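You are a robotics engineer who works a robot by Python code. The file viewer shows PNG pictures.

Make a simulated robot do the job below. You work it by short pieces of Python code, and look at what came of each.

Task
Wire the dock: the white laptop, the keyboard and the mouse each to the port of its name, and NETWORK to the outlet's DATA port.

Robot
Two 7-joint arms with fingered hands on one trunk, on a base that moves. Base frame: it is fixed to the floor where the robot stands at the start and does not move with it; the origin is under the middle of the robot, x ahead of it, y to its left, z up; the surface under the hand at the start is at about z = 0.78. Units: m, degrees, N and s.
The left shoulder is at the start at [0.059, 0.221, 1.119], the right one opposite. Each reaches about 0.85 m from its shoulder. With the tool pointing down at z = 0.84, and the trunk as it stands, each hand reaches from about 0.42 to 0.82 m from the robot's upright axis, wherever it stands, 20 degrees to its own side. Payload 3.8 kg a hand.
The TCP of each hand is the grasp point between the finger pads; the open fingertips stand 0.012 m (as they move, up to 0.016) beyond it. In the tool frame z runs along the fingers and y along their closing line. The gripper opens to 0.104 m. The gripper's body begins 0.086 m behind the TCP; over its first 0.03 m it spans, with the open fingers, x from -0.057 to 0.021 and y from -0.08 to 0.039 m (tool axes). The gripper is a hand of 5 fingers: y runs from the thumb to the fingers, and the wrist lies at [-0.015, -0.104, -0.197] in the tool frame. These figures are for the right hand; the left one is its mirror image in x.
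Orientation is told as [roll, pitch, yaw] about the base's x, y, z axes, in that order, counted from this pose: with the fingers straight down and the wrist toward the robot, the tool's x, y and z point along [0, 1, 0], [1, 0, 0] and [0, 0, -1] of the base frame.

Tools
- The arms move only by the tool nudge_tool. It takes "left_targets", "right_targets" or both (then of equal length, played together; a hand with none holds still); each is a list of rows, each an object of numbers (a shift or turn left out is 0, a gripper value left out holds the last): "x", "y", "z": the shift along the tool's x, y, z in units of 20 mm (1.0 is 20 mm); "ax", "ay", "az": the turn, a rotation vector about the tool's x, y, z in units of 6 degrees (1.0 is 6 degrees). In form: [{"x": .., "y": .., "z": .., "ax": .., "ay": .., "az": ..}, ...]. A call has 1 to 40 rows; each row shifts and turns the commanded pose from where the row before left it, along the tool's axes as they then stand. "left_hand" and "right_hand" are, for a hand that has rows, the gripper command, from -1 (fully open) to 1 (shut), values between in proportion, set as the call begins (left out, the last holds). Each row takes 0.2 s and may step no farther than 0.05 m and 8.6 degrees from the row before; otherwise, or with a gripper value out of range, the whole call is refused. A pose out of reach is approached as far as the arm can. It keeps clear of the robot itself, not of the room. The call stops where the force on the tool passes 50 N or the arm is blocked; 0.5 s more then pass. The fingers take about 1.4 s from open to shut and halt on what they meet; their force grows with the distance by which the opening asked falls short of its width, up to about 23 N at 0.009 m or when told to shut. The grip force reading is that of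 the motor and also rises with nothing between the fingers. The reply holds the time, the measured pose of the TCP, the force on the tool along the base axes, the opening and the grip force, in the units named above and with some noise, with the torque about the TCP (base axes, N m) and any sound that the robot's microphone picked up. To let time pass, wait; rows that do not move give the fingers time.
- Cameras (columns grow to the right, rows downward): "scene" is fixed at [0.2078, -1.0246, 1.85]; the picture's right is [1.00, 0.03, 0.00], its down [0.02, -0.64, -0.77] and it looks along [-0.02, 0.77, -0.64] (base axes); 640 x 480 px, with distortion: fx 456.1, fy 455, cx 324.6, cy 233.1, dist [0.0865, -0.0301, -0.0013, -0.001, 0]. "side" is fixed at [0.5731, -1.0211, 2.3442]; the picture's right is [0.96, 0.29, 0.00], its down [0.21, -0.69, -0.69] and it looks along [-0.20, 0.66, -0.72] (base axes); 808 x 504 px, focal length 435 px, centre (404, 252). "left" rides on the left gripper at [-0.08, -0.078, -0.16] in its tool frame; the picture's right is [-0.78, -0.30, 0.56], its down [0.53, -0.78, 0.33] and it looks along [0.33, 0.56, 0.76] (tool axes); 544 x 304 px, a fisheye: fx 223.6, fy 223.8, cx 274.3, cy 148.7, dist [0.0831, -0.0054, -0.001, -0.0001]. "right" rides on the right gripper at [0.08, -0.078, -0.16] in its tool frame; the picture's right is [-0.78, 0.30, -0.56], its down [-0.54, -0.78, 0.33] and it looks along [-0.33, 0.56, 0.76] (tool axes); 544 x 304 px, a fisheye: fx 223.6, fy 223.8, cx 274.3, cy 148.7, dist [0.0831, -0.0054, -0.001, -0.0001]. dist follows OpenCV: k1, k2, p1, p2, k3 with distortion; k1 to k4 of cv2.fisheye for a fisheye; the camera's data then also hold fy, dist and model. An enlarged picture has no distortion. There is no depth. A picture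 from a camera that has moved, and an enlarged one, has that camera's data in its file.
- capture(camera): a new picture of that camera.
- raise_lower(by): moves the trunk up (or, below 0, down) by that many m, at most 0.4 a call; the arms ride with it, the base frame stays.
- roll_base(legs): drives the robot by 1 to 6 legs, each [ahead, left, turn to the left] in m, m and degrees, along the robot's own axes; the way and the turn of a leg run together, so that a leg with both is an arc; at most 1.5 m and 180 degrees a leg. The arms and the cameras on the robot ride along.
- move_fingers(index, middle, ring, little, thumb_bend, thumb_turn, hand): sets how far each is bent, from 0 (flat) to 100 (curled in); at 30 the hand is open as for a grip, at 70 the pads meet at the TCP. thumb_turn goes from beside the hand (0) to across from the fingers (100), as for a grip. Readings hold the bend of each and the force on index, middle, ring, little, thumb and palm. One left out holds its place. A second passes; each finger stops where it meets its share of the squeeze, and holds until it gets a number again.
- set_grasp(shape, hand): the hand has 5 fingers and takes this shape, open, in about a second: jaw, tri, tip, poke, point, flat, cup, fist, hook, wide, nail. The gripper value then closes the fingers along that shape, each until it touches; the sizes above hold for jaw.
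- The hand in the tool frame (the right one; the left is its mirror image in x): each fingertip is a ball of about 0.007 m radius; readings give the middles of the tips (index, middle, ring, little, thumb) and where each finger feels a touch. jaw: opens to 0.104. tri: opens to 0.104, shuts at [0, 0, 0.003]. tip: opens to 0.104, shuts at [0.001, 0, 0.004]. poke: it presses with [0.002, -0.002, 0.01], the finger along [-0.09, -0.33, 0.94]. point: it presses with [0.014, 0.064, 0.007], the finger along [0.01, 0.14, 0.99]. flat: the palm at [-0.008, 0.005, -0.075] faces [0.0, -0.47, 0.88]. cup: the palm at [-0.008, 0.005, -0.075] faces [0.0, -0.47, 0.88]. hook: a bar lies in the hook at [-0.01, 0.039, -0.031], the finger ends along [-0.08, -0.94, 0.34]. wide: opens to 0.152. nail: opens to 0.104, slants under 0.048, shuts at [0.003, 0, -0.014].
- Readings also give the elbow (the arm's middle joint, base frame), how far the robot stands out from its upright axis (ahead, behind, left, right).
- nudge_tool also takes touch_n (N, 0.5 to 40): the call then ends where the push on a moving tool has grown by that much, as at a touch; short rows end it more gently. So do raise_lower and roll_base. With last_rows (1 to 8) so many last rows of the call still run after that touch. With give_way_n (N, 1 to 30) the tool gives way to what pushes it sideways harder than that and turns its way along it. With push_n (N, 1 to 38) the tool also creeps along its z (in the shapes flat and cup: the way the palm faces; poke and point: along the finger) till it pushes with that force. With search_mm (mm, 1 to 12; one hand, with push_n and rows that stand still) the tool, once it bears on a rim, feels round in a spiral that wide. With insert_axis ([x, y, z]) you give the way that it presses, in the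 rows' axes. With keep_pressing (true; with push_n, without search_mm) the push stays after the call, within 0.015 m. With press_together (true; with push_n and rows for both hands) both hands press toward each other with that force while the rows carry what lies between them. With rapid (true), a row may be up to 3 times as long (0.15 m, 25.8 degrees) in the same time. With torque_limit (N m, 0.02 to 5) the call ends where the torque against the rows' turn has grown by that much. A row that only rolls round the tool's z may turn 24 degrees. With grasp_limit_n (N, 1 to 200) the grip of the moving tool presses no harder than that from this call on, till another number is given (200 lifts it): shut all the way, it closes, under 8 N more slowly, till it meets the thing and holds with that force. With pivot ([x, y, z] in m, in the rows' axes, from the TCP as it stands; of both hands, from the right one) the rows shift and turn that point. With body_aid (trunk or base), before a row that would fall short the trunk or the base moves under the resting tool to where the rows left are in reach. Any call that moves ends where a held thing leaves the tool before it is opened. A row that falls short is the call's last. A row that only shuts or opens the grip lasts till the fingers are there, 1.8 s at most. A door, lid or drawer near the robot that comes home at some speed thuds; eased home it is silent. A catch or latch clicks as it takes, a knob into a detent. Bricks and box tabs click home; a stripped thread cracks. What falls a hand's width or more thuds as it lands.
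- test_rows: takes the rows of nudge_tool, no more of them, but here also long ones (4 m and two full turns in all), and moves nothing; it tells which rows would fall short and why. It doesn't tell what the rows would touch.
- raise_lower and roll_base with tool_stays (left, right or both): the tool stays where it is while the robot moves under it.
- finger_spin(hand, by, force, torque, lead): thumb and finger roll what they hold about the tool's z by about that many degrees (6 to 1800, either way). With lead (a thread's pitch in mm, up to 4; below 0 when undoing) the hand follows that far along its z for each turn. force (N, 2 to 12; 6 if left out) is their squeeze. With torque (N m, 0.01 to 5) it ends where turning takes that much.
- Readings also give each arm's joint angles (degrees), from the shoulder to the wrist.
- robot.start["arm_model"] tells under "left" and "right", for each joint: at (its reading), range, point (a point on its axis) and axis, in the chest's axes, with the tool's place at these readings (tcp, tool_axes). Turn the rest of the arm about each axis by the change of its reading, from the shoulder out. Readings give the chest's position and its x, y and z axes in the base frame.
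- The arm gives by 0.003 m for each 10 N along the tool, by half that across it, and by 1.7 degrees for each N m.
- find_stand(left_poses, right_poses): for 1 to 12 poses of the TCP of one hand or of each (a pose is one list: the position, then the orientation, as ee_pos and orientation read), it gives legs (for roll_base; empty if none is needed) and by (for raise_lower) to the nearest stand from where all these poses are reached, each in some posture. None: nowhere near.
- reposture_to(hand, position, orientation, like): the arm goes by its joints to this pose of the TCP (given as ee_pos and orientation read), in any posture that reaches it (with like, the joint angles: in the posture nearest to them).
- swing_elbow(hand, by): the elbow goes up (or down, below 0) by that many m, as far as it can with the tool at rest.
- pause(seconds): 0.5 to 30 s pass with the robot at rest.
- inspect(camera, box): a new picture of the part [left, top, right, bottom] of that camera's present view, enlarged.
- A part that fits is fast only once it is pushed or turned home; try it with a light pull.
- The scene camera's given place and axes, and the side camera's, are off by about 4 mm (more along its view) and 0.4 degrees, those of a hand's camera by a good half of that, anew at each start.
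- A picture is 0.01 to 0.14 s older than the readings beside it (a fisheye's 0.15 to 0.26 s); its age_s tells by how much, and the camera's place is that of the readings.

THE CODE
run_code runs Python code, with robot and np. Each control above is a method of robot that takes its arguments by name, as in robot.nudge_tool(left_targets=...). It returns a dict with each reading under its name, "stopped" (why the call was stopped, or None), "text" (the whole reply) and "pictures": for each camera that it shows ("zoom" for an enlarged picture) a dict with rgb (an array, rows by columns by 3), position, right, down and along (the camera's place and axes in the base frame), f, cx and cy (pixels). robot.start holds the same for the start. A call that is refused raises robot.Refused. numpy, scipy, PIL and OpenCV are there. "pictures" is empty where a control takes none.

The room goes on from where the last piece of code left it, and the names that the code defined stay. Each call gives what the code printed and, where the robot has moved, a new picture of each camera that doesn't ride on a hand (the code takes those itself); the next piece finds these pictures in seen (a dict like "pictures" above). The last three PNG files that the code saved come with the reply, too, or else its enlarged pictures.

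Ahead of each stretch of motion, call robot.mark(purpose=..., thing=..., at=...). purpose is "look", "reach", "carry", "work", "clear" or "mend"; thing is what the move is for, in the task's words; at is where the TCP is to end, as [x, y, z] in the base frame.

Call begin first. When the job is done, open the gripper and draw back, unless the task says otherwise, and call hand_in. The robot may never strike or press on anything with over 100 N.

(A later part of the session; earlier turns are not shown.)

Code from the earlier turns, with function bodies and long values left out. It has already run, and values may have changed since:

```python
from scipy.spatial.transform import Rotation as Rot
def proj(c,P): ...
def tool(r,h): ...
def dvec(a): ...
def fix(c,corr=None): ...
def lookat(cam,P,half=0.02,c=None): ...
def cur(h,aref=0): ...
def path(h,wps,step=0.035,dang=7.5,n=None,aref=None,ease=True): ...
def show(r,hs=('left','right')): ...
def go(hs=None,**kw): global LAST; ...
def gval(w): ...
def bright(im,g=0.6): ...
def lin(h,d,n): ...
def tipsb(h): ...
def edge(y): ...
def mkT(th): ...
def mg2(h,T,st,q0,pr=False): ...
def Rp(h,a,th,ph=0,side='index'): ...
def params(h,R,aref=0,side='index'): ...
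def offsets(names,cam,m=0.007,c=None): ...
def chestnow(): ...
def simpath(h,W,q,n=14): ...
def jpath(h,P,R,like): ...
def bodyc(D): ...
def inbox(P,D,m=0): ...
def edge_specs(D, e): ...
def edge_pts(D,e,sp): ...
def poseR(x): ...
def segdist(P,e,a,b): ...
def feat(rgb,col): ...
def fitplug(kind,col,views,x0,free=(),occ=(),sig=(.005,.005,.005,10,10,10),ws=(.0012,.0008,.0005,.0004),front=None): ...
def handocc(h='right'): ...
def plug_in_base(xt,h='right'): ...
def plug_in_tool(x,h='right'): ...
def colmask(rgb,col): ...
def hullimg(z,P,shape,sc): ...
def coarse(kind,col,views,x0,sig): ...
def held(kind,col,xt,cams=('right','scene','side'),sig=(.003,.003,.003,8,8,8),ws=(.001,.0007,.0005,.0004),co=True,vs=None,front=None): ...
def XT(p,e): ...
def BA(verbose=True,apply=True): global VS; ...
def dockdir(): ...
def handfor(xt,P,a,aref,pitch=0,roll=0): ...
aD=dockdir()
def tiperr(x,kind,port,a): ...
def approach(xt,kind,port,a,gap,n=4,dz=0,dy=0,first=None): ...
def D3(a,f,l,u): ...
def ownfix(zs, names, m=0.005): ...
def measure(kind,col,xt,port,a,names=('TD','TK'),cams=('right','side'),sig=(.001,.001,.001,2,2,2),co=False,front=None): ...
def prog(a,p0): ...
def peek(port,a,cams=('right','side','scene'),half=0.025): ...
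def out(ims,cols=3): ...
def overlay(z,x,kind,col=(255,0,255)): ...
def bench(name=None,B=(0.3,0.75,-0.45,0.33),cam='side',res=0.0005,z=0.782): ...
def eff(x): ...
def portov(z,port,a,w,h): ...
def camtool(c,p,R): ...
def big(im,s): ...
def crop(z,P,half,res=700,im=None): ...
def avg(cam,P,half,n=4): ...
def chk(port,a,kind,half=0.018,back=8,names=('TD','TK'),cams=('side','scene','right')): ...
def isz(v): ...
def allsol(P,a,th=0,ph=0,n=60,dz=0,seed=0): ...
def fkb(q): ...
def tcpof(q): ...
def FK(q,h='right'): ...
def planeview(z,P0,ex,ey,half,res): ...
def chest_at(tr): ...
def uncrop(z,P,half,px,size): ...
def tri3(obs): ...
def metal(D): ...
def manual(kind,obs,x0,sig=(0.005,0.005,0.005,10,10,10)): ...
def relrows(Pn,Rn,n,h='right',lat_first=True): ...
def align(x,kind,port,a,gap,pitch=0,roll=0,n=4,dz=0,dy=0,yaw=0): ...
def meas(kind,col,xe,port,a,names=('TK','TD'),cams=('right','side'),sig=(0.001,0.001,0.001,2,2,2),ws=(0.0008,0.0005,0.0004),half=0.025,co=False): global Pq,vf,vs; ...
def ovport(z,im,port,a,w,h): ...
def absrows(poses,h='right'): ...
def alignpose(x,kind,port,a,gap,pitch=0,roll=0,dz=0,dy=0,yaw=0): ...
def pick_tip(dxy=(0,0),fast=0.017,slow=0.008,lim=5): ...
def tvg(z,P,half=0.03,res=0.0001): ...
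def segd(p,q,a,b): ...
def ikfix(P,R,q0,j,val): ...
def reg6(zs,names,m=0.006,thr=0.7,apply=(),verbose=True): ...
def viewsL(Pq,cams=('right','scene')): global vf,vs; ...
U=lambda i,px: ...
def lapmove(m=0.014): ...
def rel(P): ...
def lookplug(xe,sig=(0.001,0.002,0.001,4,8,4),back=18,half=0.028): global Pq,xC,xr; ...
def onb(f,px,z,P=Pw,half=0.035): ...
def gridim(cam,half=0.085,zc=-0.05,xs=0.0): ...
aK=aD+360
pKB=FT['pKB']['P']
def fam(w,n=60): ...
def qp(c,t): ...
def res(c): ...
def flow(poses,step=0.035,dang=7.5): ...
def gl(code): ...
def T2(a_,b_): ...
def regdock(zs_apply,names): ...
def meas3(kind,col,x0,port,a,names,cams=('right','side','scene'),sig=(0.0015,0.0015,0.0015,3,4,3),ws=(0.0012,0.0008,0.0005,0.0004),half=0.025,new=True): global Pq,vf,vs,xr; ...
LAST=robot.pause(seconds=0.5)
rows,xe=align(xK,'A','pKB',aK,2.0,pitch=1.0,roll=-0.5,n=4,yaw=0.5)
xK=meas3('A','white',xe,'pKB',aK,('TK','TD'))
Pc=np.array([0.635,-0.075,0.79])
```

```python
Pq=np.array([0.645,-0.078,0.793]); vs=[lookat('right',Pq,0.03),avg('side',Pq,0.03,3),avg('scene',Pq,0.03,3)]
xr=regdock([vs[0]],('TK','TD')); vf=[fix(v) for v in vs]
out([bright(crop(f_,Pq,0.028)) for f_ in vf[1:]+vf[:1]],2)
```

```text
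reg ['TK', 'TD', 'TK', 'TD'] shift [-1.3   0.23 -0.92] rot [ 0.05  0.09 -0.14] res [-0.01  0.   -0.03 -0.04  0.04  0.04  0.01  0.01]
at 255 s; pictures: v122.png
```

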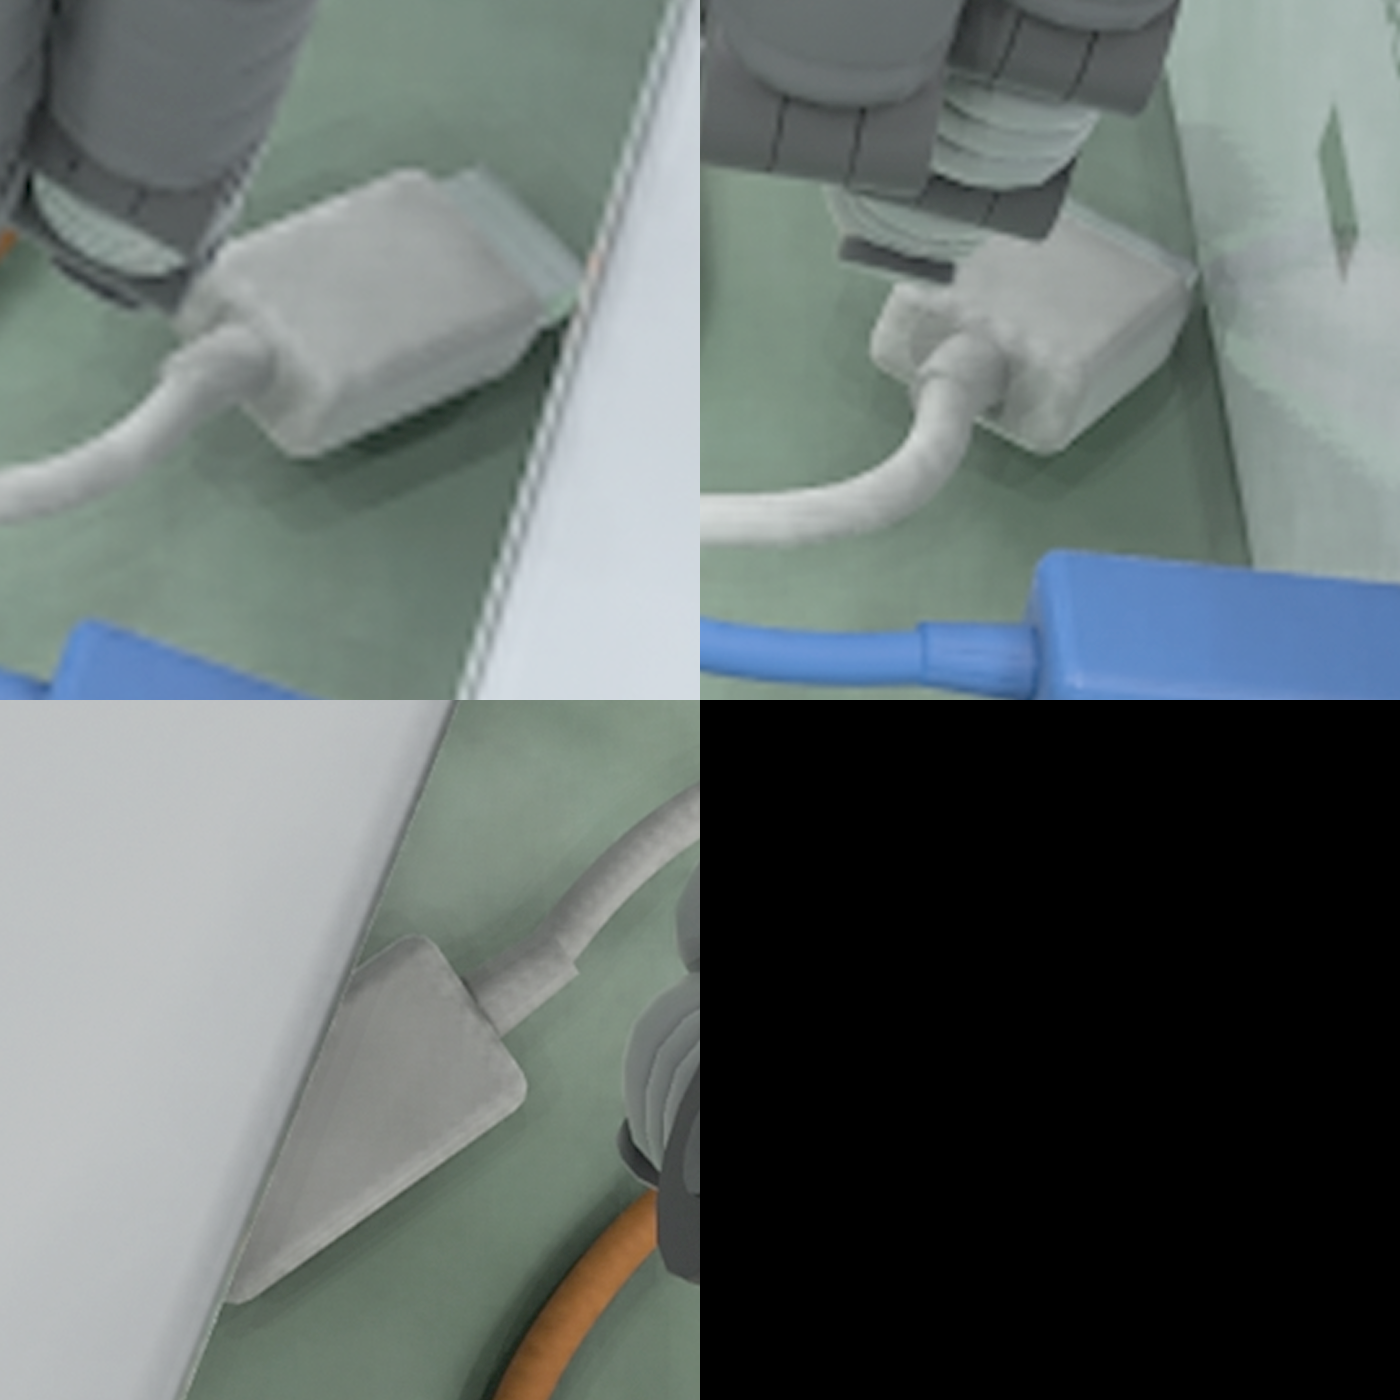

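```python
def U(i,px,half=0.028,size=700): return uncrop(vf[i],Pq,half,px,size)
L_,W_,T_=0.0273,0.0157,0.0078; e_=0.0006
TRr=(-L_+e_,-W_/2+e_,T_/2-e_); TLr=(-L_+e_,W_/2-e_,T_/2-e_); BRr=(-L_+e_,-W_/2+e_,-T_/2+e_); TLf=(-e_,W_/2-e_,T_/2-e_); TRf=(-e_,-W_/2+e_,T_/2-e_)
obs=[(vf[0],TRr,U(0,(420,236))),(vf[0],TLr,U(0,(526,388))),(vf[0],TLf,U(0,(232,598))),
     (vf[1],TRr,U(1,(335,378))),(vf[1],BRr,U(1,(302,456))),(vf[1],TLr,U(1,(222,250))),(vf[1],TLf,U(1,(420,172))),(vf[1],TRf,U(1,(540,298))),
     (vf[2],TRr,U(2,(368,368))),(vf[2],BRr,U(2,(348,452))),(vf[2],TRf,U(2,(487,285)))]
xF=manual('A',obs,np.r_[0.652,-0.068,0.79,50,25,0],sig=(0.02,0.02,0.02,40,40,40))
xF=xF[0] if isinstance(xF,tuple) else xF
xF,_,ims=fitplug('A','white',vs,xF,sig=(0.001,0.001,0.001,3,3,3),ws=(0.001,0.0006,0.0004))
out([bright(crop(vf[i],Pq,0.028,im=overlay(vs[i],xF,'A'))) for i in range(3)],3)
def dk(P): d=np.array(P)-pKB; return np.round([d@dvec(aD)*1000,d@dvec(aD+90)*1000,(P[2]-0.7798)*1000],1)
Rx=poseR(xF)
for nm,l in dict(tip=(0.010,0,0),tipR=(0.010,-0.005,0),front=(0,0,0),g20=(-0.020,0,0),g20R=(-0.020,-0.0079,0),g20L=(-0.020,0.0079,0),rear=(-L_,0,0),boot=(-L_-0.008,0,0)).items(): print(nm,dk(xF[:3]+Rx@np.array(l)))
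```

```text
manual [ 0.6525 -0.0637  0.7856 51.7387 25.1842 -0.0551] [-0.  -0.  -0.1  0.4  0.1  0.   0.   1.  -0.4 -0.5 -1.4  0.1 -0.5 -0.3  0.3  0.6  1.2  0.1  0.1 -0.6  0.2 -0. ]
plug [ 0.6521 -0.0638  0.7849] yaw,pitch,roll [52.4 24.6 -1.8] sd [0.08 0.07 0.12] [0.3 0.4 1.2] n [31, 74, 34] med 0.35 {}
tip [-4.7 27.3  0.9]
tipR [-0.4 24.8  1.1]
front [-9.5 19.6  5.1]
g20 [-19.    4.1  13.5]
g20R [-12.3   0.1  13.7]
g20L [-25.8   8.2  13.2]
rear [-22.5  -1.5  16.5]
boot [-26.3  -7.7  19.8]
at 255 s; pictures: v123.png
```

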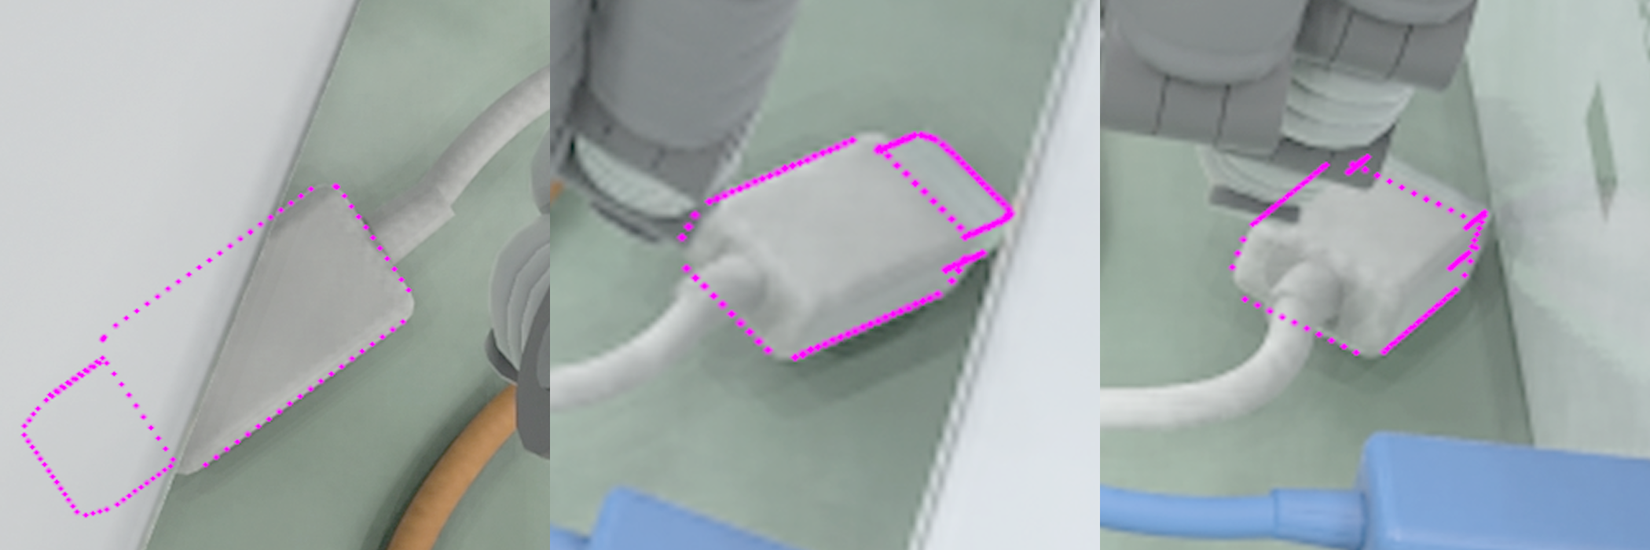

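```python
Pc=np.array([0.61,-0.09,0.805]); v3=[fix(avg(c_,Pc,0.055,3)) for c_ in ('side','scene')]
out([bright(crop(f_,Pc,0.055)) for f_ in v3],2)
```

```text
at 255 s; pictures: v124.png
```

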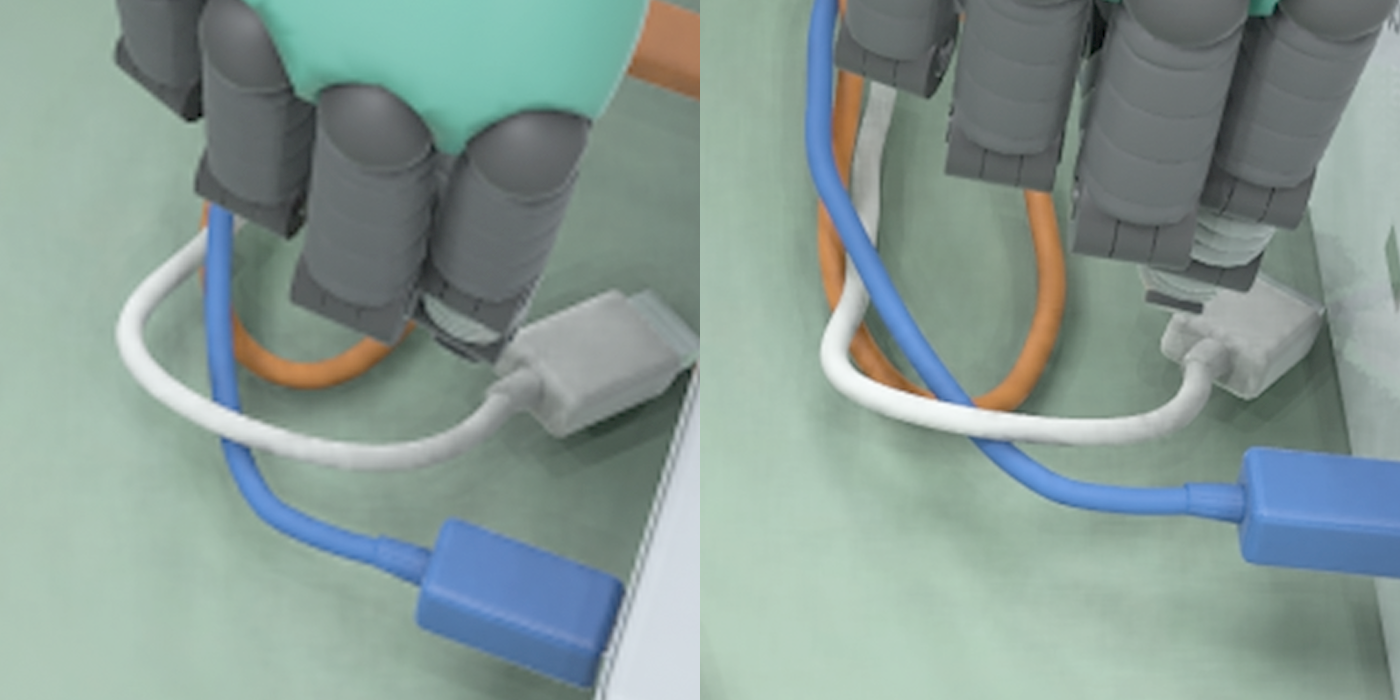

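```python
from scipy.interpolate import splprep,splev
def dense(pl,n=300):
    pl=np.array(pl,float); tck,u=splprep(pl.T,s=0,k=min(3,len(pl)-1)); return np.array(splev(np.linspace(0,1,n),tck)).T
def rays(f_,uv):
    d=f_['along']+np.outer((uv[:,0]-f_['cx'])/f_['f'],f_['right'])+np.outer((uv[:,1]-f_['cy'])/f_['f'],f_['down']); return np.array(f_['position']),d/np.linalg.norm(d,axis=1)[:,None]
def trace(fa,pa,fb,pb,Pc,half,n=12):
    ua=np.array([uncrop(fa,Pc,half,q_,700) for q_ in dense(pa,n)]).reshape(-1,2); ub=np.array([uncrop(fb,Pc,half,q_,700) for q_ in dense(pb)]).reshape(-1,2)
    oa,da=rays(fa,ua); ob,db=rays(fb,ub); res_=[]
    for k,d in enumerate(da):
        nn=np.cross(d,db); nn2=(nn**2).sum(1); w=ob-oa; dist=np.abs(nn@w)/np.sqrt(nn2)+0.002*np.abs(np.linspace(0,1,len(db))-k/(n-1))
        j=dist.argmin(); t_=np.cross(w,db[j])@nn[j]/nn2[j]; res_.append(oa+t_*d)
    return np.array(res_)
wl=trace(v3[0],[(503,396),(470,428),(400,456),(320,451),(230,426),(160,382),(129,330),(150,290),(205,243)],v3[1],[(500,365),(490,395),(460,420),(380,432),(280,420),(180,398),(135,360),(140,322),(160,275)],Pc,0.055,14)
bl=trace(v3[0],[(378,548),(310,530),(255,492),(228,420),(217,320),(222,215)],v3[1],[(487,499),(400,497),(330,468),(260,398),(180,288),(130,195)],Pc,0.055,9)
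for P_ in wl: print('w',dk(P_))
for P_ in bl: print('b',dk(P_))
```

```text
w [-25.5  -6.7  20.7]
w [-28.3 -15.2  23.7]
w [-32.6 -21.7  25.3]
w [-37.7 -28.5  30.2]
w [-43.6 -31.2  30.8]
w [-49.7 -33.8  33.1]
w [-55.8 -36.1  35.7]
w [-61.9 -36.9  37.1]
w [-68.  -34.6  34.9]
w [-74.3 -30.   31.4]
w [-79.6 -23.6  28.3]
w [-80.3 -13.9  23.8]
w [-77.4  -2.6  17.5]
w [-74.6   5.7  13.4]
b [-35.6 -47.2  35.7]
b [-43.  -47.5  34.5]
b [-50.7 -47.2  35.4]
b [-57.2 -42.5  34.5]
b [-61.8 -33.9  32.2]
b [-65.4 -24.8  30.4]
b [-68.5 -15.1  27.9]
b [-71.   -4.6  24.7]
b [-73.1   6.6  21.1]
at 255 s; pictures: none, as the robot has not moved
```

```python
p_=np.array([0.6095,-0.1929,0.8299]); R_=Rp('right',-61.2,17.9,0.1); Pc=p_+R_@np.array([0,-0.02,-0.02])
pts={'iPIP':((108,425),(35,395)),'iDIP':((120,525),(62,475)),'iMCP':((145,180),(75,180)),'itip':((158,560),(115,505)),'ttip':((345,465),(345,450)),'tIP':((385,355),(395,360)),'tMCP':((428,175),(445,205)),'tmeta':((425,70),(420,120)),'mDIP':((205,335),(195,310))}
G={}
for k,v in pts.items():
    P3,e=T2(*v); G[k]=R_.T@(P3-p_-np.array([-0.0013,0.0004,0.0004])); print(k,np.round(G[k]*1000,1),e)
print(LAST['right_fingertips'])
Pc=np.array([0.62,-0.085,0.85]); v4=[fix(avg(c_,Pc,0.06,2)) for c_ in ('side','scene')]
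out([bright(crop(f_,Pc,0.06)) for f_ in v4],2)
```

```text
iPIP [ 10.   36.1 -34.3] [0.69, 0.69]
iDIP [ 4.6 29.6 -9.5] [0.52, 0.52]
iMCP [ 11.1  29.7 -78.6] [0.34, 0.34]
itip [ 1.2 19.2  3.7] [0.29, 0.29]
ttip [ -0.2 -20.9   3.7] [0.15, 0.15]
tIP [  0.1 -29.  -14.4] [0.05, 0.05]
tMCP [  1.2 -36.5 -46.8] [0.5, 0.5]
tmeta [  8.3 -29.  -73.4] [0.64, 0.64]
mDIP [ -4.6   3.8 -29.7] [0.14, 0.14]
[[-0.0001, 0.0126, 0.0042], [-0.0075, -0.0034, -0.0566], [-0.0248, -0.0059, -0.0647], [-0.0358, -0.0064, -0.0693], [-0.0001, -0.0142, 0.0028]]
at 255 s; pictures: v125.png
```

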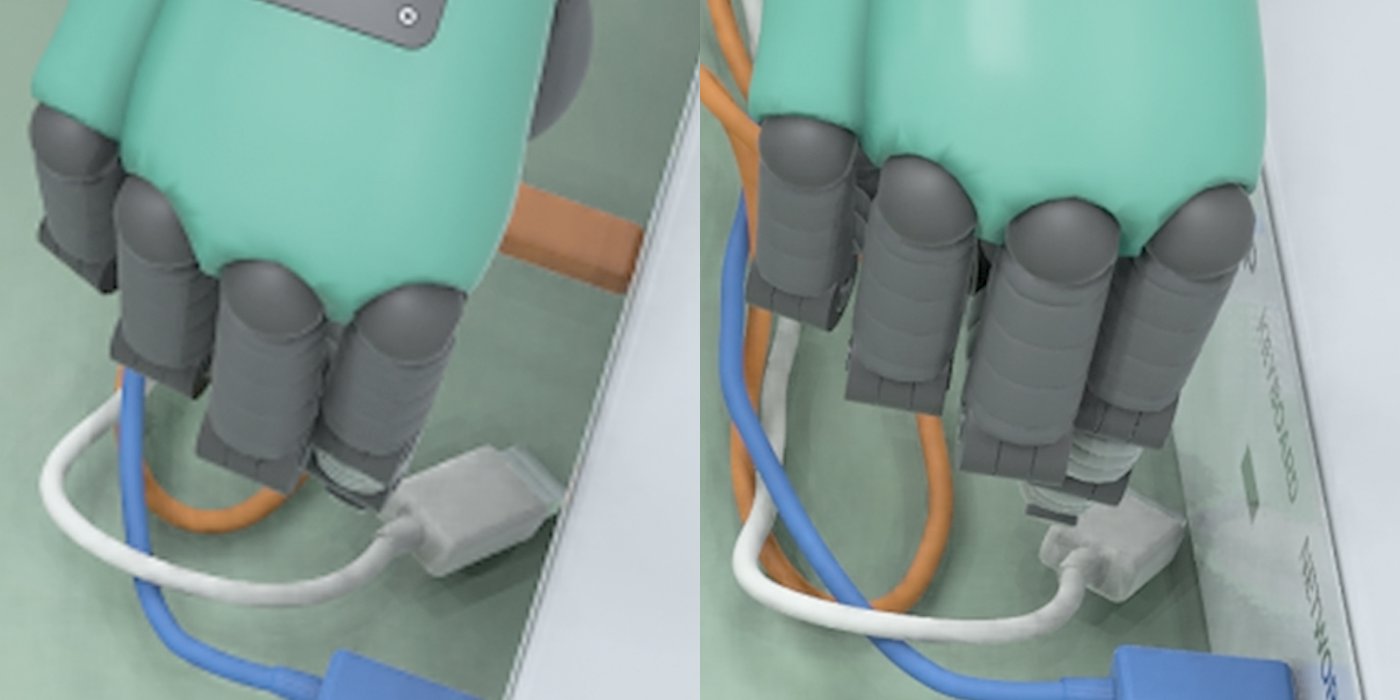

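```python
def handsph(op):
    d=(op-25)/2.0
    ch=[([(0.6,18.3+d,3.7),(4.6,29.6+0.9*d,-9.5),(10,36.1+0.55*d,-34.3),(11,29.7,-78.6)],[7,7.5,8,9]),
        ([(0.4,-20-d,3.6),(0.1,-29-0.8*d,-14.4),(1.2,-36.5-0.45*d,-46.8),(8.3,-29,-73.4)],[7.5,10,12,15]),
        ([(-7.5,-3.4,-56),(-6,5,-31),(-8,34,-29),(-6,30,-78)],[7,7.5,8,9]),
        ([(-25,-6,-64),(-24,2,-37),(-26,27,-33),(-24,27,-78)],[7,7.5,8,9]),
        ([(-36,-6,-69),(-38,0,-44),(-42,20,-39),(-42,22,-78)],[6.5,7,7.5,8])]
    Pq_=[];rr=[];nm=[]
    for fi,(c_,r_) in enumerate(ch):
        c_=np.array(c_,float)
        for i in range(3):
            for t_ in np.linspace(0,1,5): Pq_.append(c_[i]+(c_[i+1]-c_[i])*t_); rr.append(r_[i]+(r_[i+1]-r_[i])*t_); nm.append('%d.%d'%(fi,i))
    Pq_+= [(0,23+d,10.5),(0,-24-d,10.5)]; rr+=[2.5,2.5]; nm+=['in','tn']
    return np.array(Pq_),np.array(rr),nm
def boxd(P_,lo,hi): return np.linalg.norm(np.maximum(np.maximum(np.array(lo)-P_,P_-np.array(hi)),0),axis=1)
OB={'dock':((0,-79,0),(80,180,70.2)),'blue1':((-27.6,-56.6,32),(0,-42.8,44.2)),'bboot':((-36,-52.5,35),(-27,-47,41)),'orB':((-25.7,43.5,35),(0,56,41.5)),'oboot':((-40,47,35),(-25,52,41)),'bench':((-900,-900,-50),(900,900,0))}
def clear(g,psi,th,ph,op,ob=OB):
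    Rr=Rp('right',psi,th,ph); Ps,rr,nm=handsph(op); Pw_=np.array(g)+(Ps-[0,-0.8,3.6])@Rr.T
    return {k:(float(np.round((boxd(Pw_,*b)-rr).min(),1)),nm[(boxd(Pw_,*b)-rr).argmin()]) for k,b in ob.items()}
print(Rp('right',0,0,15).round(2))
for name,g,op,psis,phs in (('boot',(-26.8,-8.5,20),11,(15,25,35,45,58),(-30,-20,-10,0,10,20,30)),('body',(-19,4.1,13.5),21,(35,45,58),(-30,-20,-10,0,10,20,30))):
    for psi in psis:
        best=[]
        for ph in phs:
            for th in (-10,0,10,20,30):
                c_=clear(g,psi,th,ph,op); best.append((min(v[0] for k,v in c_.items() if k!='bench'),th,ph,c_))
        best.sort(key=lambda b:-b[0]); print(name,psi,best[0]); b2=[b for b in best if abs(b[2])<=10]; print('      ',b2[0][:3],[b[:3] for b in best if abs(b[2])<=20][0])
```

```text
[[ 1.    0.    0.  ]
 [ 0.   -0.97  0.26]
 [ 0.   -0.26 -0.97]]
boot 15 (12.6, 30, -30, {'dock': (16.4, 'in'), 'blue1': (12.6, '0.0'), 'bboot': (16.6, '2.1'), 'orB': (22.1, '1.1'), 'oboot': (13.7, '1.1'), 'bench': (4.2, 'tn')})
       (5.3, 10, -10) (9.5, 20, -20)
boot 25 (13.6, 20, -30, {'dock': (13.6, '0.0'), 'blue1': (14.1, '0.0'), 'bboot': (18.0, '2.1'), 'orB': (23.7, '1.1'), 'oboot': (15.4, '1.1'), 'bench': (3.8, 'tn')})
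       (4.3, 10, -10) (8.4, 10, -20)
boot 35 (11.4, 20, -30, {'dock': (11.4, '0.0'), 'blue1': (12.9, '2.1'), 'bboot': (14.4, '3.1'), 'orB': (30.1, '1.1'), 'oboot': (23.6, '1.1'), 'bench': (3.8, 'tn')})
       (1.3, 10, -10) (6.7, 20, -20)
boot 45 (9.6, 20, -30, {'dock': (9.6, '0.0'), 'blue1': (11.9, '2.1'), 'bboot': (10.0, '3.1'), 'orB': (35.8, '1.0'), 'oboot': (30.9, '1.1'), 'bench': (3.8, 'tn')})
       (1.0, 20, -10) (5.3, 20, -20)
boot 58 (6.9, 20, -30, {'dock': (7.6, '0.0'), 'blue1': (6.9, '3.1'), 'bboot': (6.9, '3.1'), 'orB': (41.8, '1.0'), 'oboot': (39.0, '1.1'), 'bench': (3.8, 'tn')})
       (-2.3, 20, -10) (2.1, 10, -20)
body 35 (1.4, 20, -30, {'dock': (1.4, '0.0'), 'blue1': (15.0, '3.1'), 'bboot': (15.3, '3.1'), 'orB': (19.0, '1.1'), 'oboot': (9.8, '1.1'), 'bench': (-2.5, 'tn')})
       (-1.2, 30, -10) (0.8, 30, -20)
body 45 (-1.0, 20, -30, {'dock': (-1.0, '0.0'), 'blue1': (8.8, '3.1'), 'bboot': (11.0, '3.1'), 'orB': (24.6, '1.1'), 'oboot': (17.1, '1.1'), 'bench': (-2.5, 'tn')})
       (-4.9, 30, -10) (-2.4, 30, -20)
body 58 (-3.5, 20, -30, {'dock': (-3.5, '0.0'), 'blue1': (3.0, '3.1'), 'bboot': (1.7, '4.1'), 'orB': (31.5, '1.0'), 'oboot': (26.5, '1.1'), 'bench': (-2.5, 'tn')})
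       (-8.0, 20, -10) (-6.2, 30, -20)
at 255 s; pictures: none, as the robot has not moved
```

```python
RF=poseR(xF); Rd=np.array([dvec(aD),dvec(aD+90),[0,0,1]]); 
def todock(P_): return (np.array(P_)-np.r_[pKB[:2],0.7798])@Rd.T*1000
def frdock(u): return np.r_[pKB[:2],0.7798]+np.array(u)/1000@Rd
def plugclear(g,psi,th,ph,op):
    Rr=Rp('right',psi,th,ph); Ps,rr,nm=handsph(op); Pw_=np.array(g)+(Ps-[0,-0.8,3.6])@Rr.T
    Pl=(np.array([frdock(u) for u in Pw_])-xF[:3])@RF*1000
    d=boxd(Pl,(-27.3,-7.85,-3.9),(10,7.85,3.9))-rr; return round(d.min(),1),nm[d.argmin()]
gB=todock(xF[:3]+RF@np.array([-0.0273-0.0075,0,0])); print(gB, wl[0], todock(wl[0]))
for psi in (48,53,58):
    for ph in (-18,-24,-30):
        for th in (0,10,20):
            c_=clear(gB,psi,th,ph,11); print(psi,ph,th,'dock',c_['dock'],'blue',c_['blue1'],c_['bboot'][0],'bench',c_['bench'][0],'plug',plugclear(gB,psi,th,ph,11))
```

```text
[-26.0972  -7.2973  19.6304] [ 0.6335 -0.0884  0.8005] [-25.485   -6.7357  20.7266]
48 -18 0 dock (-3.2, '0.1') blue (12.3, '3.1') 16.3 bench 5.6 plug (np.float64(-2.4), '1.0')
48 -18 10 dock (1.5, '0.1') blue (7.9, '3.1') 9.9 bench 5.7 plug (np.float64(-2.3), '1.0')
48 -18 20 dock (4.9, '0.0') blue (4.5, '3.1') 3.5 bench 6.0 plug (np.float64(-2.3), '1.0')
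48 -24 0 dock (0.4, '0.1') blue (15.6, '3.1') 18.9 bench 4.2 plug (np.float64(-3.0), '1.0')
48 -24 10 dock (4.9, '0.0') blue (11.1, '3.1') 12.3 bench 4.3 plug (np.float64(-2.9), '1.0')
48 -24 20 dock (6.5, '0.0') blue (7.7, '3.1') 5.9 bench 4.6 plug (np.float64(-2.9), '1.0')
48 -30 0 dock (4.2, '0.1') blue (19.0, '3.1') 21.5 bench 3.1 plug (np.float64(-3.6), '1.0')
48 -30 10 dock (6.7, '0.0') blue (14.4, '3.1') 15.0 bench 3.1 plug (np.float64(-3.6), '1.0')
48 -30 20 dock (8.4, '0.0') blue (10.7, '3.1') 8.6 bench 3.4 plug (np.float64(-3.5), '1.0')
53 -18 0 dock (-3.7, '0.1') blue (11.8, '3.1') 16.1 bench 5.6 plug (np.float64(-1.6), '1.0')
53 -18 10 dock (0.7, '0.1') blue (6.7, '3.1') 9.7 bench 5.7 plug (np.float64(-1.5), '1.0')
53 -18 20 dock (3.8, '0.0') blue (2.2, '3.1') 3.4 bench 6.0 plug (np.float64(-1.5), '1.0')
53 -24 0 dock (0.3, '0.1') blue (14.6, '3.1') 18.6 bench 4.2 plug (np.float64(-2.2), '1.0')
53 -24 10 dock (4.1, '0.0') blue (9.5, '3.1') 11.9 bench 4.3 plug (np.float64(-2.2), '1.0')
53 -24 20 dock (5.6, '0.0') blue (5.3, '3.1') 5.3 bench 4.6 plug (np.float64(-2.1), '1.0')
53 -30 0 dock (4.4, '0.1') blue (17.7, '3.1') 20.8 bench 3.1 plug (np.float64(-2.8), '1.0')
53 -30 10 dock (6.0, '0.0') blue (12.6, '3.1') 14.0 bench 3.1 plug (np.float64(-2.8), '1.0')
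53 -30 20 dock (7.6, '0.0') blue (8.3, '3.1') 7.4 bench 3.4 plug (np.float64(-2.7), '1.0')
58 -18 0 dock (-3.9, '0.1') blue (11.6, '3.1') 16.0 bench 5.6 plug (np.float64(-0.8), '1.0')
58 -18 10 dock (-0.1, '0.1') blue (6.1, '3.1') 9.6 bench 5.7 plug (np.float64(-0.7), '1.0')
58 -18 20 dock (2.9, '0.0') blue (0.6, '3.1') 2.9 bench 6.0 plug (np.float64(-0.7), '1.0')
58 -24 0 dock (0.3, '0.1') blue (13.9, '3.1') 18.3 bench 4.2 plug (np.float64(-1.4), '1.0')
58 -24 10 dock (3.5, '0.0') blue (8.3, '3.1') 11.7 bench 4.3 plug (np.float64(-1.4), '1.0')
58 -24 20 dock (4.8, '0.0') blue (3.4, '3.1') 4.6 bench 4.6 plug (np.float64(-1.3), '1.0')
58 -30 0 dock (4.0, '0.0') blue (16.6, '3.1') 20.3 bench 3.1 plug (np.float64(-2.0), '1.0')
58 -30 10 dock (5.5, '0.0') blue (11.1, '3.1') 13.5 bench 3.1 plug (np.float64(-2.0), '1.0')
58 -30 20 dock (6.9, '0.0') blue (6.2, '3.1') 6.7 bench 3.4 plug (np.float64(-1.9), '1.0')
at 255 s; pictures: none, as the robot has not moved
```

```python
Pc=frdock([-31,-18,24]); v5=[lookat('right',Pc,0.025),avg('side',Pc,0.025,3),avg('scene',Pc,0.025,3)]
regdock([v5[0]],('TK','TD')); v5=[fix(v) for v in v5]
out([bright(crop(f_,Pc,0.02)) for f_ in v5],2)
```

```text
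reg ['TK', 'TD', 'TK', 'TD'] shift [-1.3   0.23 -0.92] rot [ 0.05  0.09 -0.14] res [-0.01  0.   -0.03 -0.04  0.04  0.04  0.01  0.01]
at 255 s; pictures: v126.png
```

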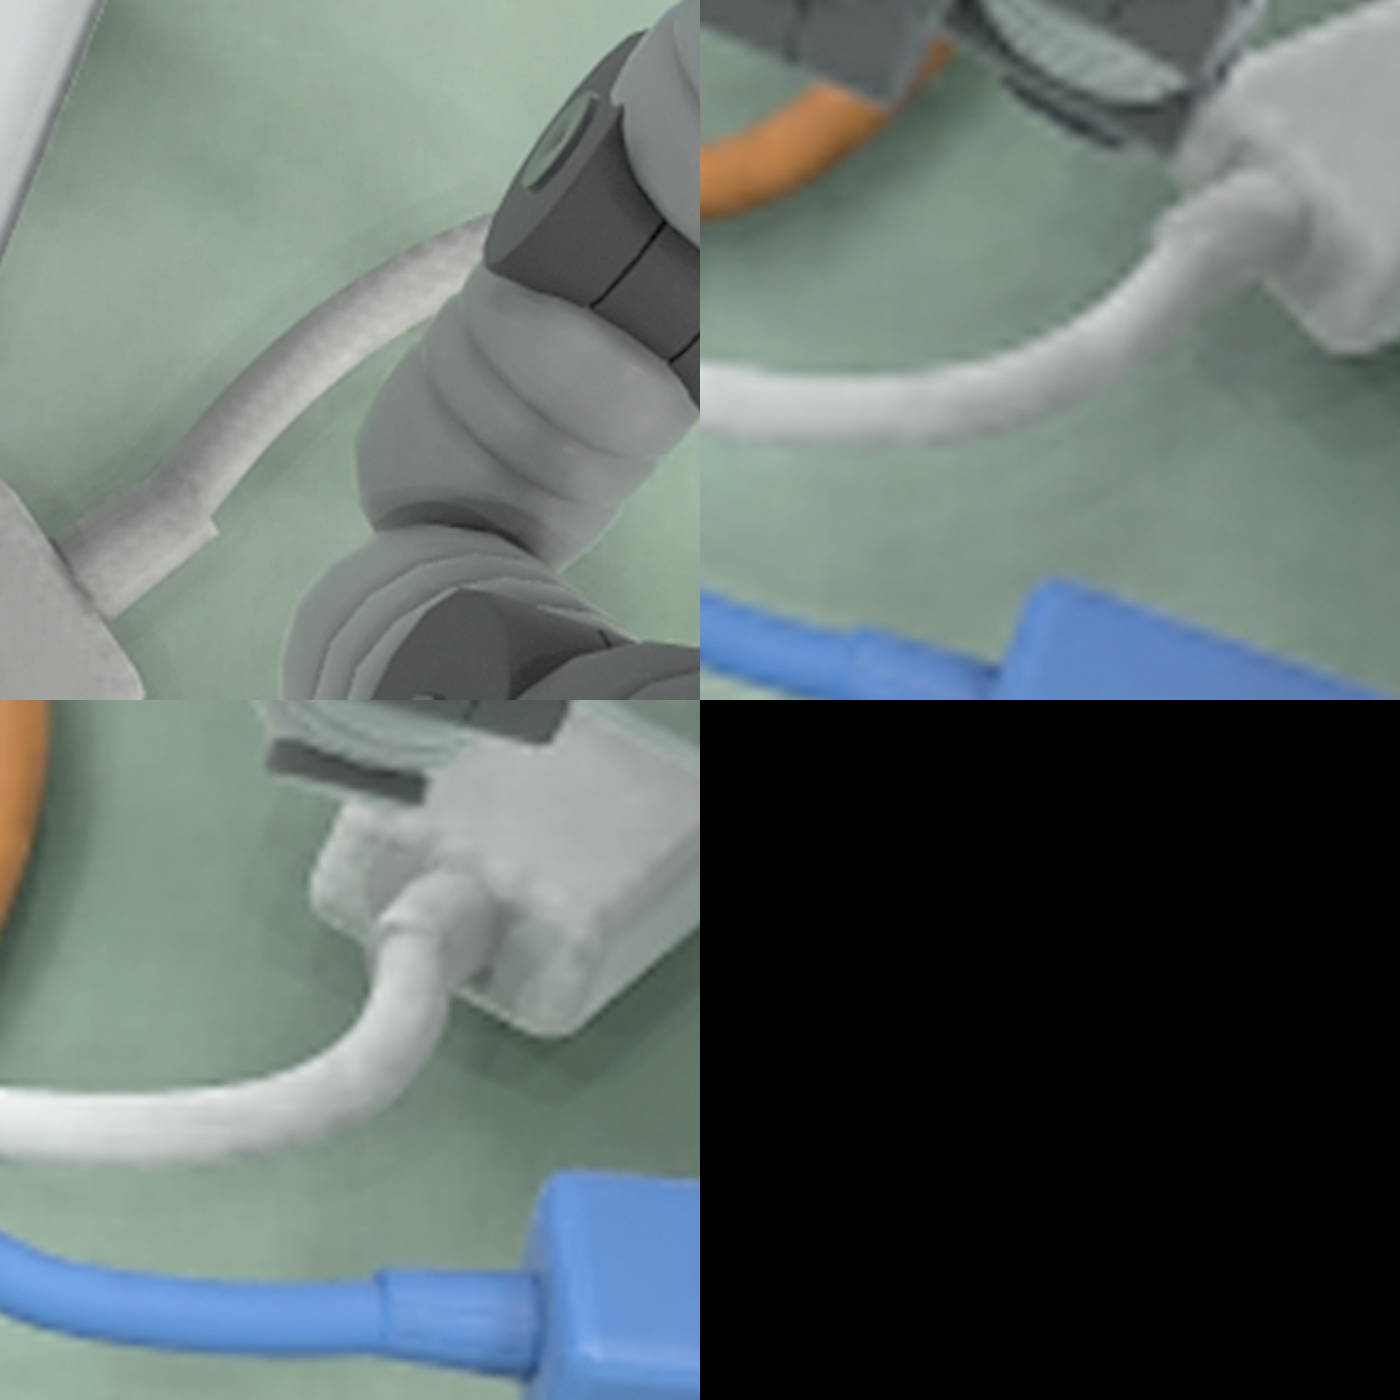

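```python
pr=[(187,497),(230,432),(290,365),(360,308),(430,268),(480,245)]
ps=[(492,246),(450,300),(390,355),(320,390),(230,407),(100,405),(0,400)]
pc=[(415,240),(408,300),(380,360),(320,400),(230,422),(100,428),(0,422)]
def cl3(views,pls,Pc,half,n=8):
    ua=np.array([uncrop(views[0],Pc,half,q_,700) for q_ in dense(pls[0],n)]).reshape(-1,2); oa,da=rays(views[0],ua)
    Ds=[np.array([uncrop(v,Pc,half,q_,700) for q_ in dense(pl,400)]).reshape(-1,2) for v,pl in zip(views[1:],pls[1:])]
    o_=[]
    for d in da:
        ts=np.linalg.norm(Pc-oa)+np.linspace(-0.025,0.025,500); Ps=oa+np.outer(ts,d); e=0
        for v,D_ in zip(views[1:],Ds):
            uv=np.array(proj(v,Ps)).reshape(-1,2); e=e+np.linalg.norm(uv[:,None]-D_[None],axis=2).min(1)**2
        j=e.argmin(); o_.append(Ps[j]); print(np.round(todock(Ps[j]),1),round(np.sqrt(e[j]),2))
    return np.array(o_)
wl2=cl3(v5,[pr,ps,pc],Pc,0.02)
g1=todock((wl2[2]+wl2[3])/2); d_=todock(wl2[1])-todock(wl2[4]); print(g1,np.degrees(np.arctan2(d_[1],d_[0])),np.degrees(np.arcsin(d_[2]/np.linalg.norm(d_))))
for psi in (45,55):
    for ph in (-25,-32,-38):
        for th in (-5,3,10):
            c_=clear(g1,psi,th,ph,12); print(psi,ph,th,'dock',c_['dock'],'blue',c_['blue1'],c_['bboot'][0],'bench',c_['bench'][0],'plug',plugclear(g1,psi,th,ph,12))
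```

```text
[-25.7  -7.   21. ] 0.94
[-26.3 -10.   21.6] 0.1
[-27.1 -13.   22.4] 0.36
[-28.1 -15.8  23.5] 0.12
[-29.5 -18.6  24.3] 0.32
[-31.2 -21.2  25.4] 0.3
[-33.1 -23.6  26.5] 0.32
[-35.1 -25.8  27.8] 0.57
[-27.6068 -14.3923  22.9664] 69.40437743467444 -16.23277971049274
45 -25 -5 dock (-0.1, '0.1') blue (13.0, '0.0') 19.7 bench 7.2 plug (np.float64(2.6), '1.0')
45 -25 3 dock (4.2, '0.1') blue (12.0, '0.0') 18.5 bench 7.2 plug (np.float64(2.7), '1.0')
45 -25 10 dock (6.9, '0.0') blue (10.9, '0.0') 15.1 bench 7.3 plug (np.float64(2.7), '1.0')
45 -32 -5 dock (4.2, '0.1') blue (13.6, 'in') 20.0 bench 5.8 plug (np.float64(2.2), '1.0')
45 -32 3 dock (7.6, '0.0') blue (14.0, '0.0') 19.8 bench 5.8 plug (np.float64(2.2), '1.0')
45 -32 10 dock (8.9, '0.0') blue (13.2, '0.0') 17.8 bench 5.9 plug (np.float64(2.2), '1.0')
45 -38 -5 dock (7.8, '0.1') blue (13.3, 'in') 20.2 bench 4.8 plug (np.float64(1.7), '1.0')
45 -38 3 dock (9.5, '0.0') blue (14.0, 'in') 20.2 bench 4.8 plug (np.float64(2.0), '1.0')
45 -38 10 dock (10.8, '0.0') blue (14.6, 'in') 20.0 bench 4.8 plug (np.float64(2.1), '1.0')
55 -25 -5 dock (0.0, '0.1') blue (15.5, '0.0') 21.9 bench 7.2 plug (np.float64(4.5), '1.0')
55 -25 3 dock (3.7, '0.1') blue (14.6, '0.0') 17.5 bench 7.2 plug (np.float64(4.5), '1.0')
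55 -25 10 dock (5.3, '0.0') blue (12.9, '3.1') 13.6 bench 7.3 plug (np.float64(4.5), '1.0')
55 -32 -5 dock (5.0, '0.1') blue (15.8, 'in') 21.8 bench 5.8 plug (np.float64(4.0), '1.0')
55 -32 3 dock (6.6, '0.0') blue (15.9, '0.0') 19.7 bench 5.8 plug (np.float64(4.0), '1.0')
55 -32 10 dock (7.7, '0.0') blue (15.2, '0.0') 15.8 bench 5.9 plug (np.float64(4.0), '1.0')
55 -38 -5 dock (7.4, '0.0') blue (15.6, 'in') 21.8 bench 4.8 plug (np.float64(3.7), '1.0')
55 -38 3 dock (8.7, '0.0') blue (16.2, '0.0') 21.4 bench 4.8 plug (np.float64(3.7), '1.0')
55 -38 10 dock (9.8, 'in') blue (16.2, '0.0') 17.7 bench 4.8 plug (np.float64(3.7), '1.0')
at 255 s; pictures: none, as the robot has not moved
```

```python
def tcpfor(g,psi,th,ph,bias=(-0.0013,0.0002,-0.0009)):
    Rr=Rp('right',aK+psi,th,ph); return list(frdock(g)-Rr@np.array([0,-0.0008,0.0036])-np.array(bias))+[aK+psi,th,ph]
zt_=Rp('right',55,8,-30)[:,2]
way=[((-40,-4,47),22,7,-18),(g1-22*zt_,52,8,-29),(g1,55,8,-30)]
wps=[tcpfor(*w_) for w_ in way]
rows=path('right',wps,step=0.008,dang=7,aref=360); print(len(rows))
p,R=tool(LAST,'right')
for rw in rows:
    p=p+R@np.array([rw.get('x',0),rw.get('y',0),rw.get('z',0)])*0.02; R=R@Rot.from_rotvec(np.radians(6)*np.array([rw.get('ax',0),rw.get('ay',0),rw.get('az',0)])).as_matrix()
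    a_,t_,h_=params('right',R,360); g_=todock(p+R@np.array([0,-0.0008,0.0036])+[-0.0013,0.0002,-0.0009]); c_=clear(g_,a_-aK,t_,h_,12)
    print(np.round(g_),round(a_-aK),min(v[0] for v in c_.values()),plugclear(g_,a_-aK,t_,h_,12)[0])
tt_=robot.test_rows(right_targets=rows)['text']; print(tt_)
print(simpath('right',np.array([cur('right',360)]+wps+[[0.585,-0.12,0.87,365,8,-22],[0.578,-0.16,0.805,315,5,-10]],float),np.array(LAST['right_joint angles'])))
```

```text
14
[-35.   0.  44.] 0 16.1 18.5
[-37.  -1.  45.] 4 18.6 19.4
[-39.  -2.  46.] 9 20.4 20.0
[-40.  -3.  47.] 15 20.9 20.3
[-40.  -4.  47.] 20 20.1 20.3
[-40.  -5.  47.] 26 19.7 20.1
[-40.  -6.  46.] 32 19.5 19.7
[-39.  -7.  46.] 39 19.2 19.4
[-39.  -8.  45.] 45 18.4 19.1
[-38. -10.  43.] 51 17.6 18.3
[-36. -12.  37.] 54 14.7 13.7
[-32. -13.  30.] 55 10.9 8.9
[-29. -14.  25.] 55 8.0 5.5
[-28. -14.  23.] 55 6.2 4.1
every row is in reach
right fingertips at the last pose, as now bent (base frame): [[0.639, -0.1, 0.808], [0.601, -0.089, 0.846], [0.585, -0.098, 0.851], [0.575, -0.105, 0.854], [0.627, -0.091, 0.8]]
[  0.62   -0.084   0.831 376.15    7.    -18.   ] [ -18.  112.  -24.  116. -125.   85.  -16.] 0.0 [ 0.44 -0.12  1.25]
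[  0.621  -0.091   0.826 406.15    8.    -29.   ] [ -29.  120.  -34.  126. -159.   81.   -4.] 0.0 [ 0.46 -0.08  1.26]
[  0.631  -0.096   0.807 409.15    8.    -30.   ] [ -40.  122.  -29.  121. -162.   79.    1.] 0.0 [ 0.47 -0.06  1.25]
[  0.585  -0.12    0.87  365.      8.    -22.   ] [  -9.  119.  -33.  121. -116.   88.  -10.] 0.0 [ 0.43 -0.11  1.28]
[  0.578  -0.16    0.805 315.      5.    -10.   ] [-19. 105. -24.  87. -81.  88.  -7.] 0.0 [ 0.44 -0.13  1.21]
[-19.181  105.113  -23.6516  87.1497 -81.0724  87.9556  -6.8207]
at 255 s; pictures: scene, side
```

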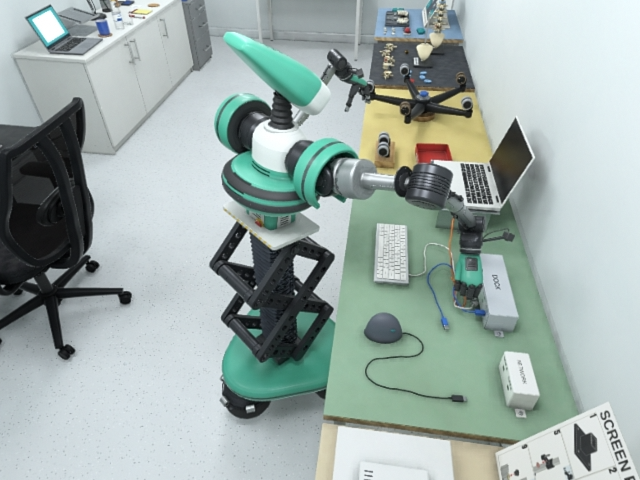

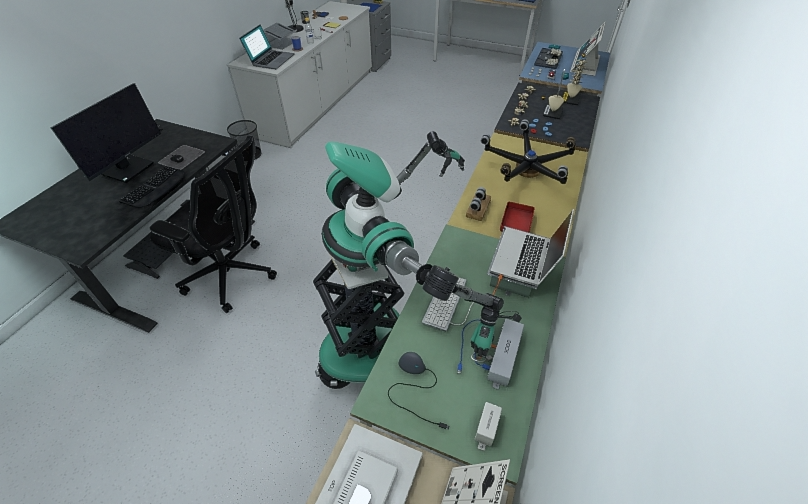

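```python
robot.mark(purpose="mend",thing="keyboard's white plug: take it by its lead",at=[float(v) for v in wps[-1][:3]])
r=go(right_targets=rows+[{},{}],right_hand=gval(0.012))
Pc=frdock(g1); v5=[lookat('right',Pc,0.03),avg('side',Pc,0.03,2),avg('scene',Pc,0.03,2)]
print([v is None for v in v5]); v5=[fix(v) for v in v5]
print([todock(t_) for t_ in tipsb('right')],g1)
out([bright(crop(f_,Pc,0.025)) for f_ in v5],2)
```

```text
t 257.9 stopped: None
right [ 0.6324 -0.0942  0.8071] [ 49.5   7.7 -30.2] F [0.7, -0.4, 0.6] T [0.0, -0.03, 0.03] open 0.0103 grip 0.0 ff [0.0, 0.0, 0.0, 0.1, 0.0, 0.0]
   q [-36.4, 118.8, -29.9, 121.2, -163.9, 80.5, -2.5] tips [0.0006, 0.0132, 0.0042] [-0.0001, -0.0142, 0.0028]
   left_mean force: [0.43, 0.26, 0.24]
   right_mean force: [-0.48, 0.45, -0.08]
   right joints allow a turn about the tool's z of: [330.0, -10.0]
   robot x, y, heading: [0.0223, 0.1705, 43.2]
   chest position: [0.0257, 0.1731, 1.1716]
[False, False, False]
[array([-14.2235, -19.3299,  30.4121]), array([-34.741 ,  -6.2209,  17.7474])] [-27.6068 -14.3923  22.9664]
at 258 s; pictures: scene, side, v127.png
```

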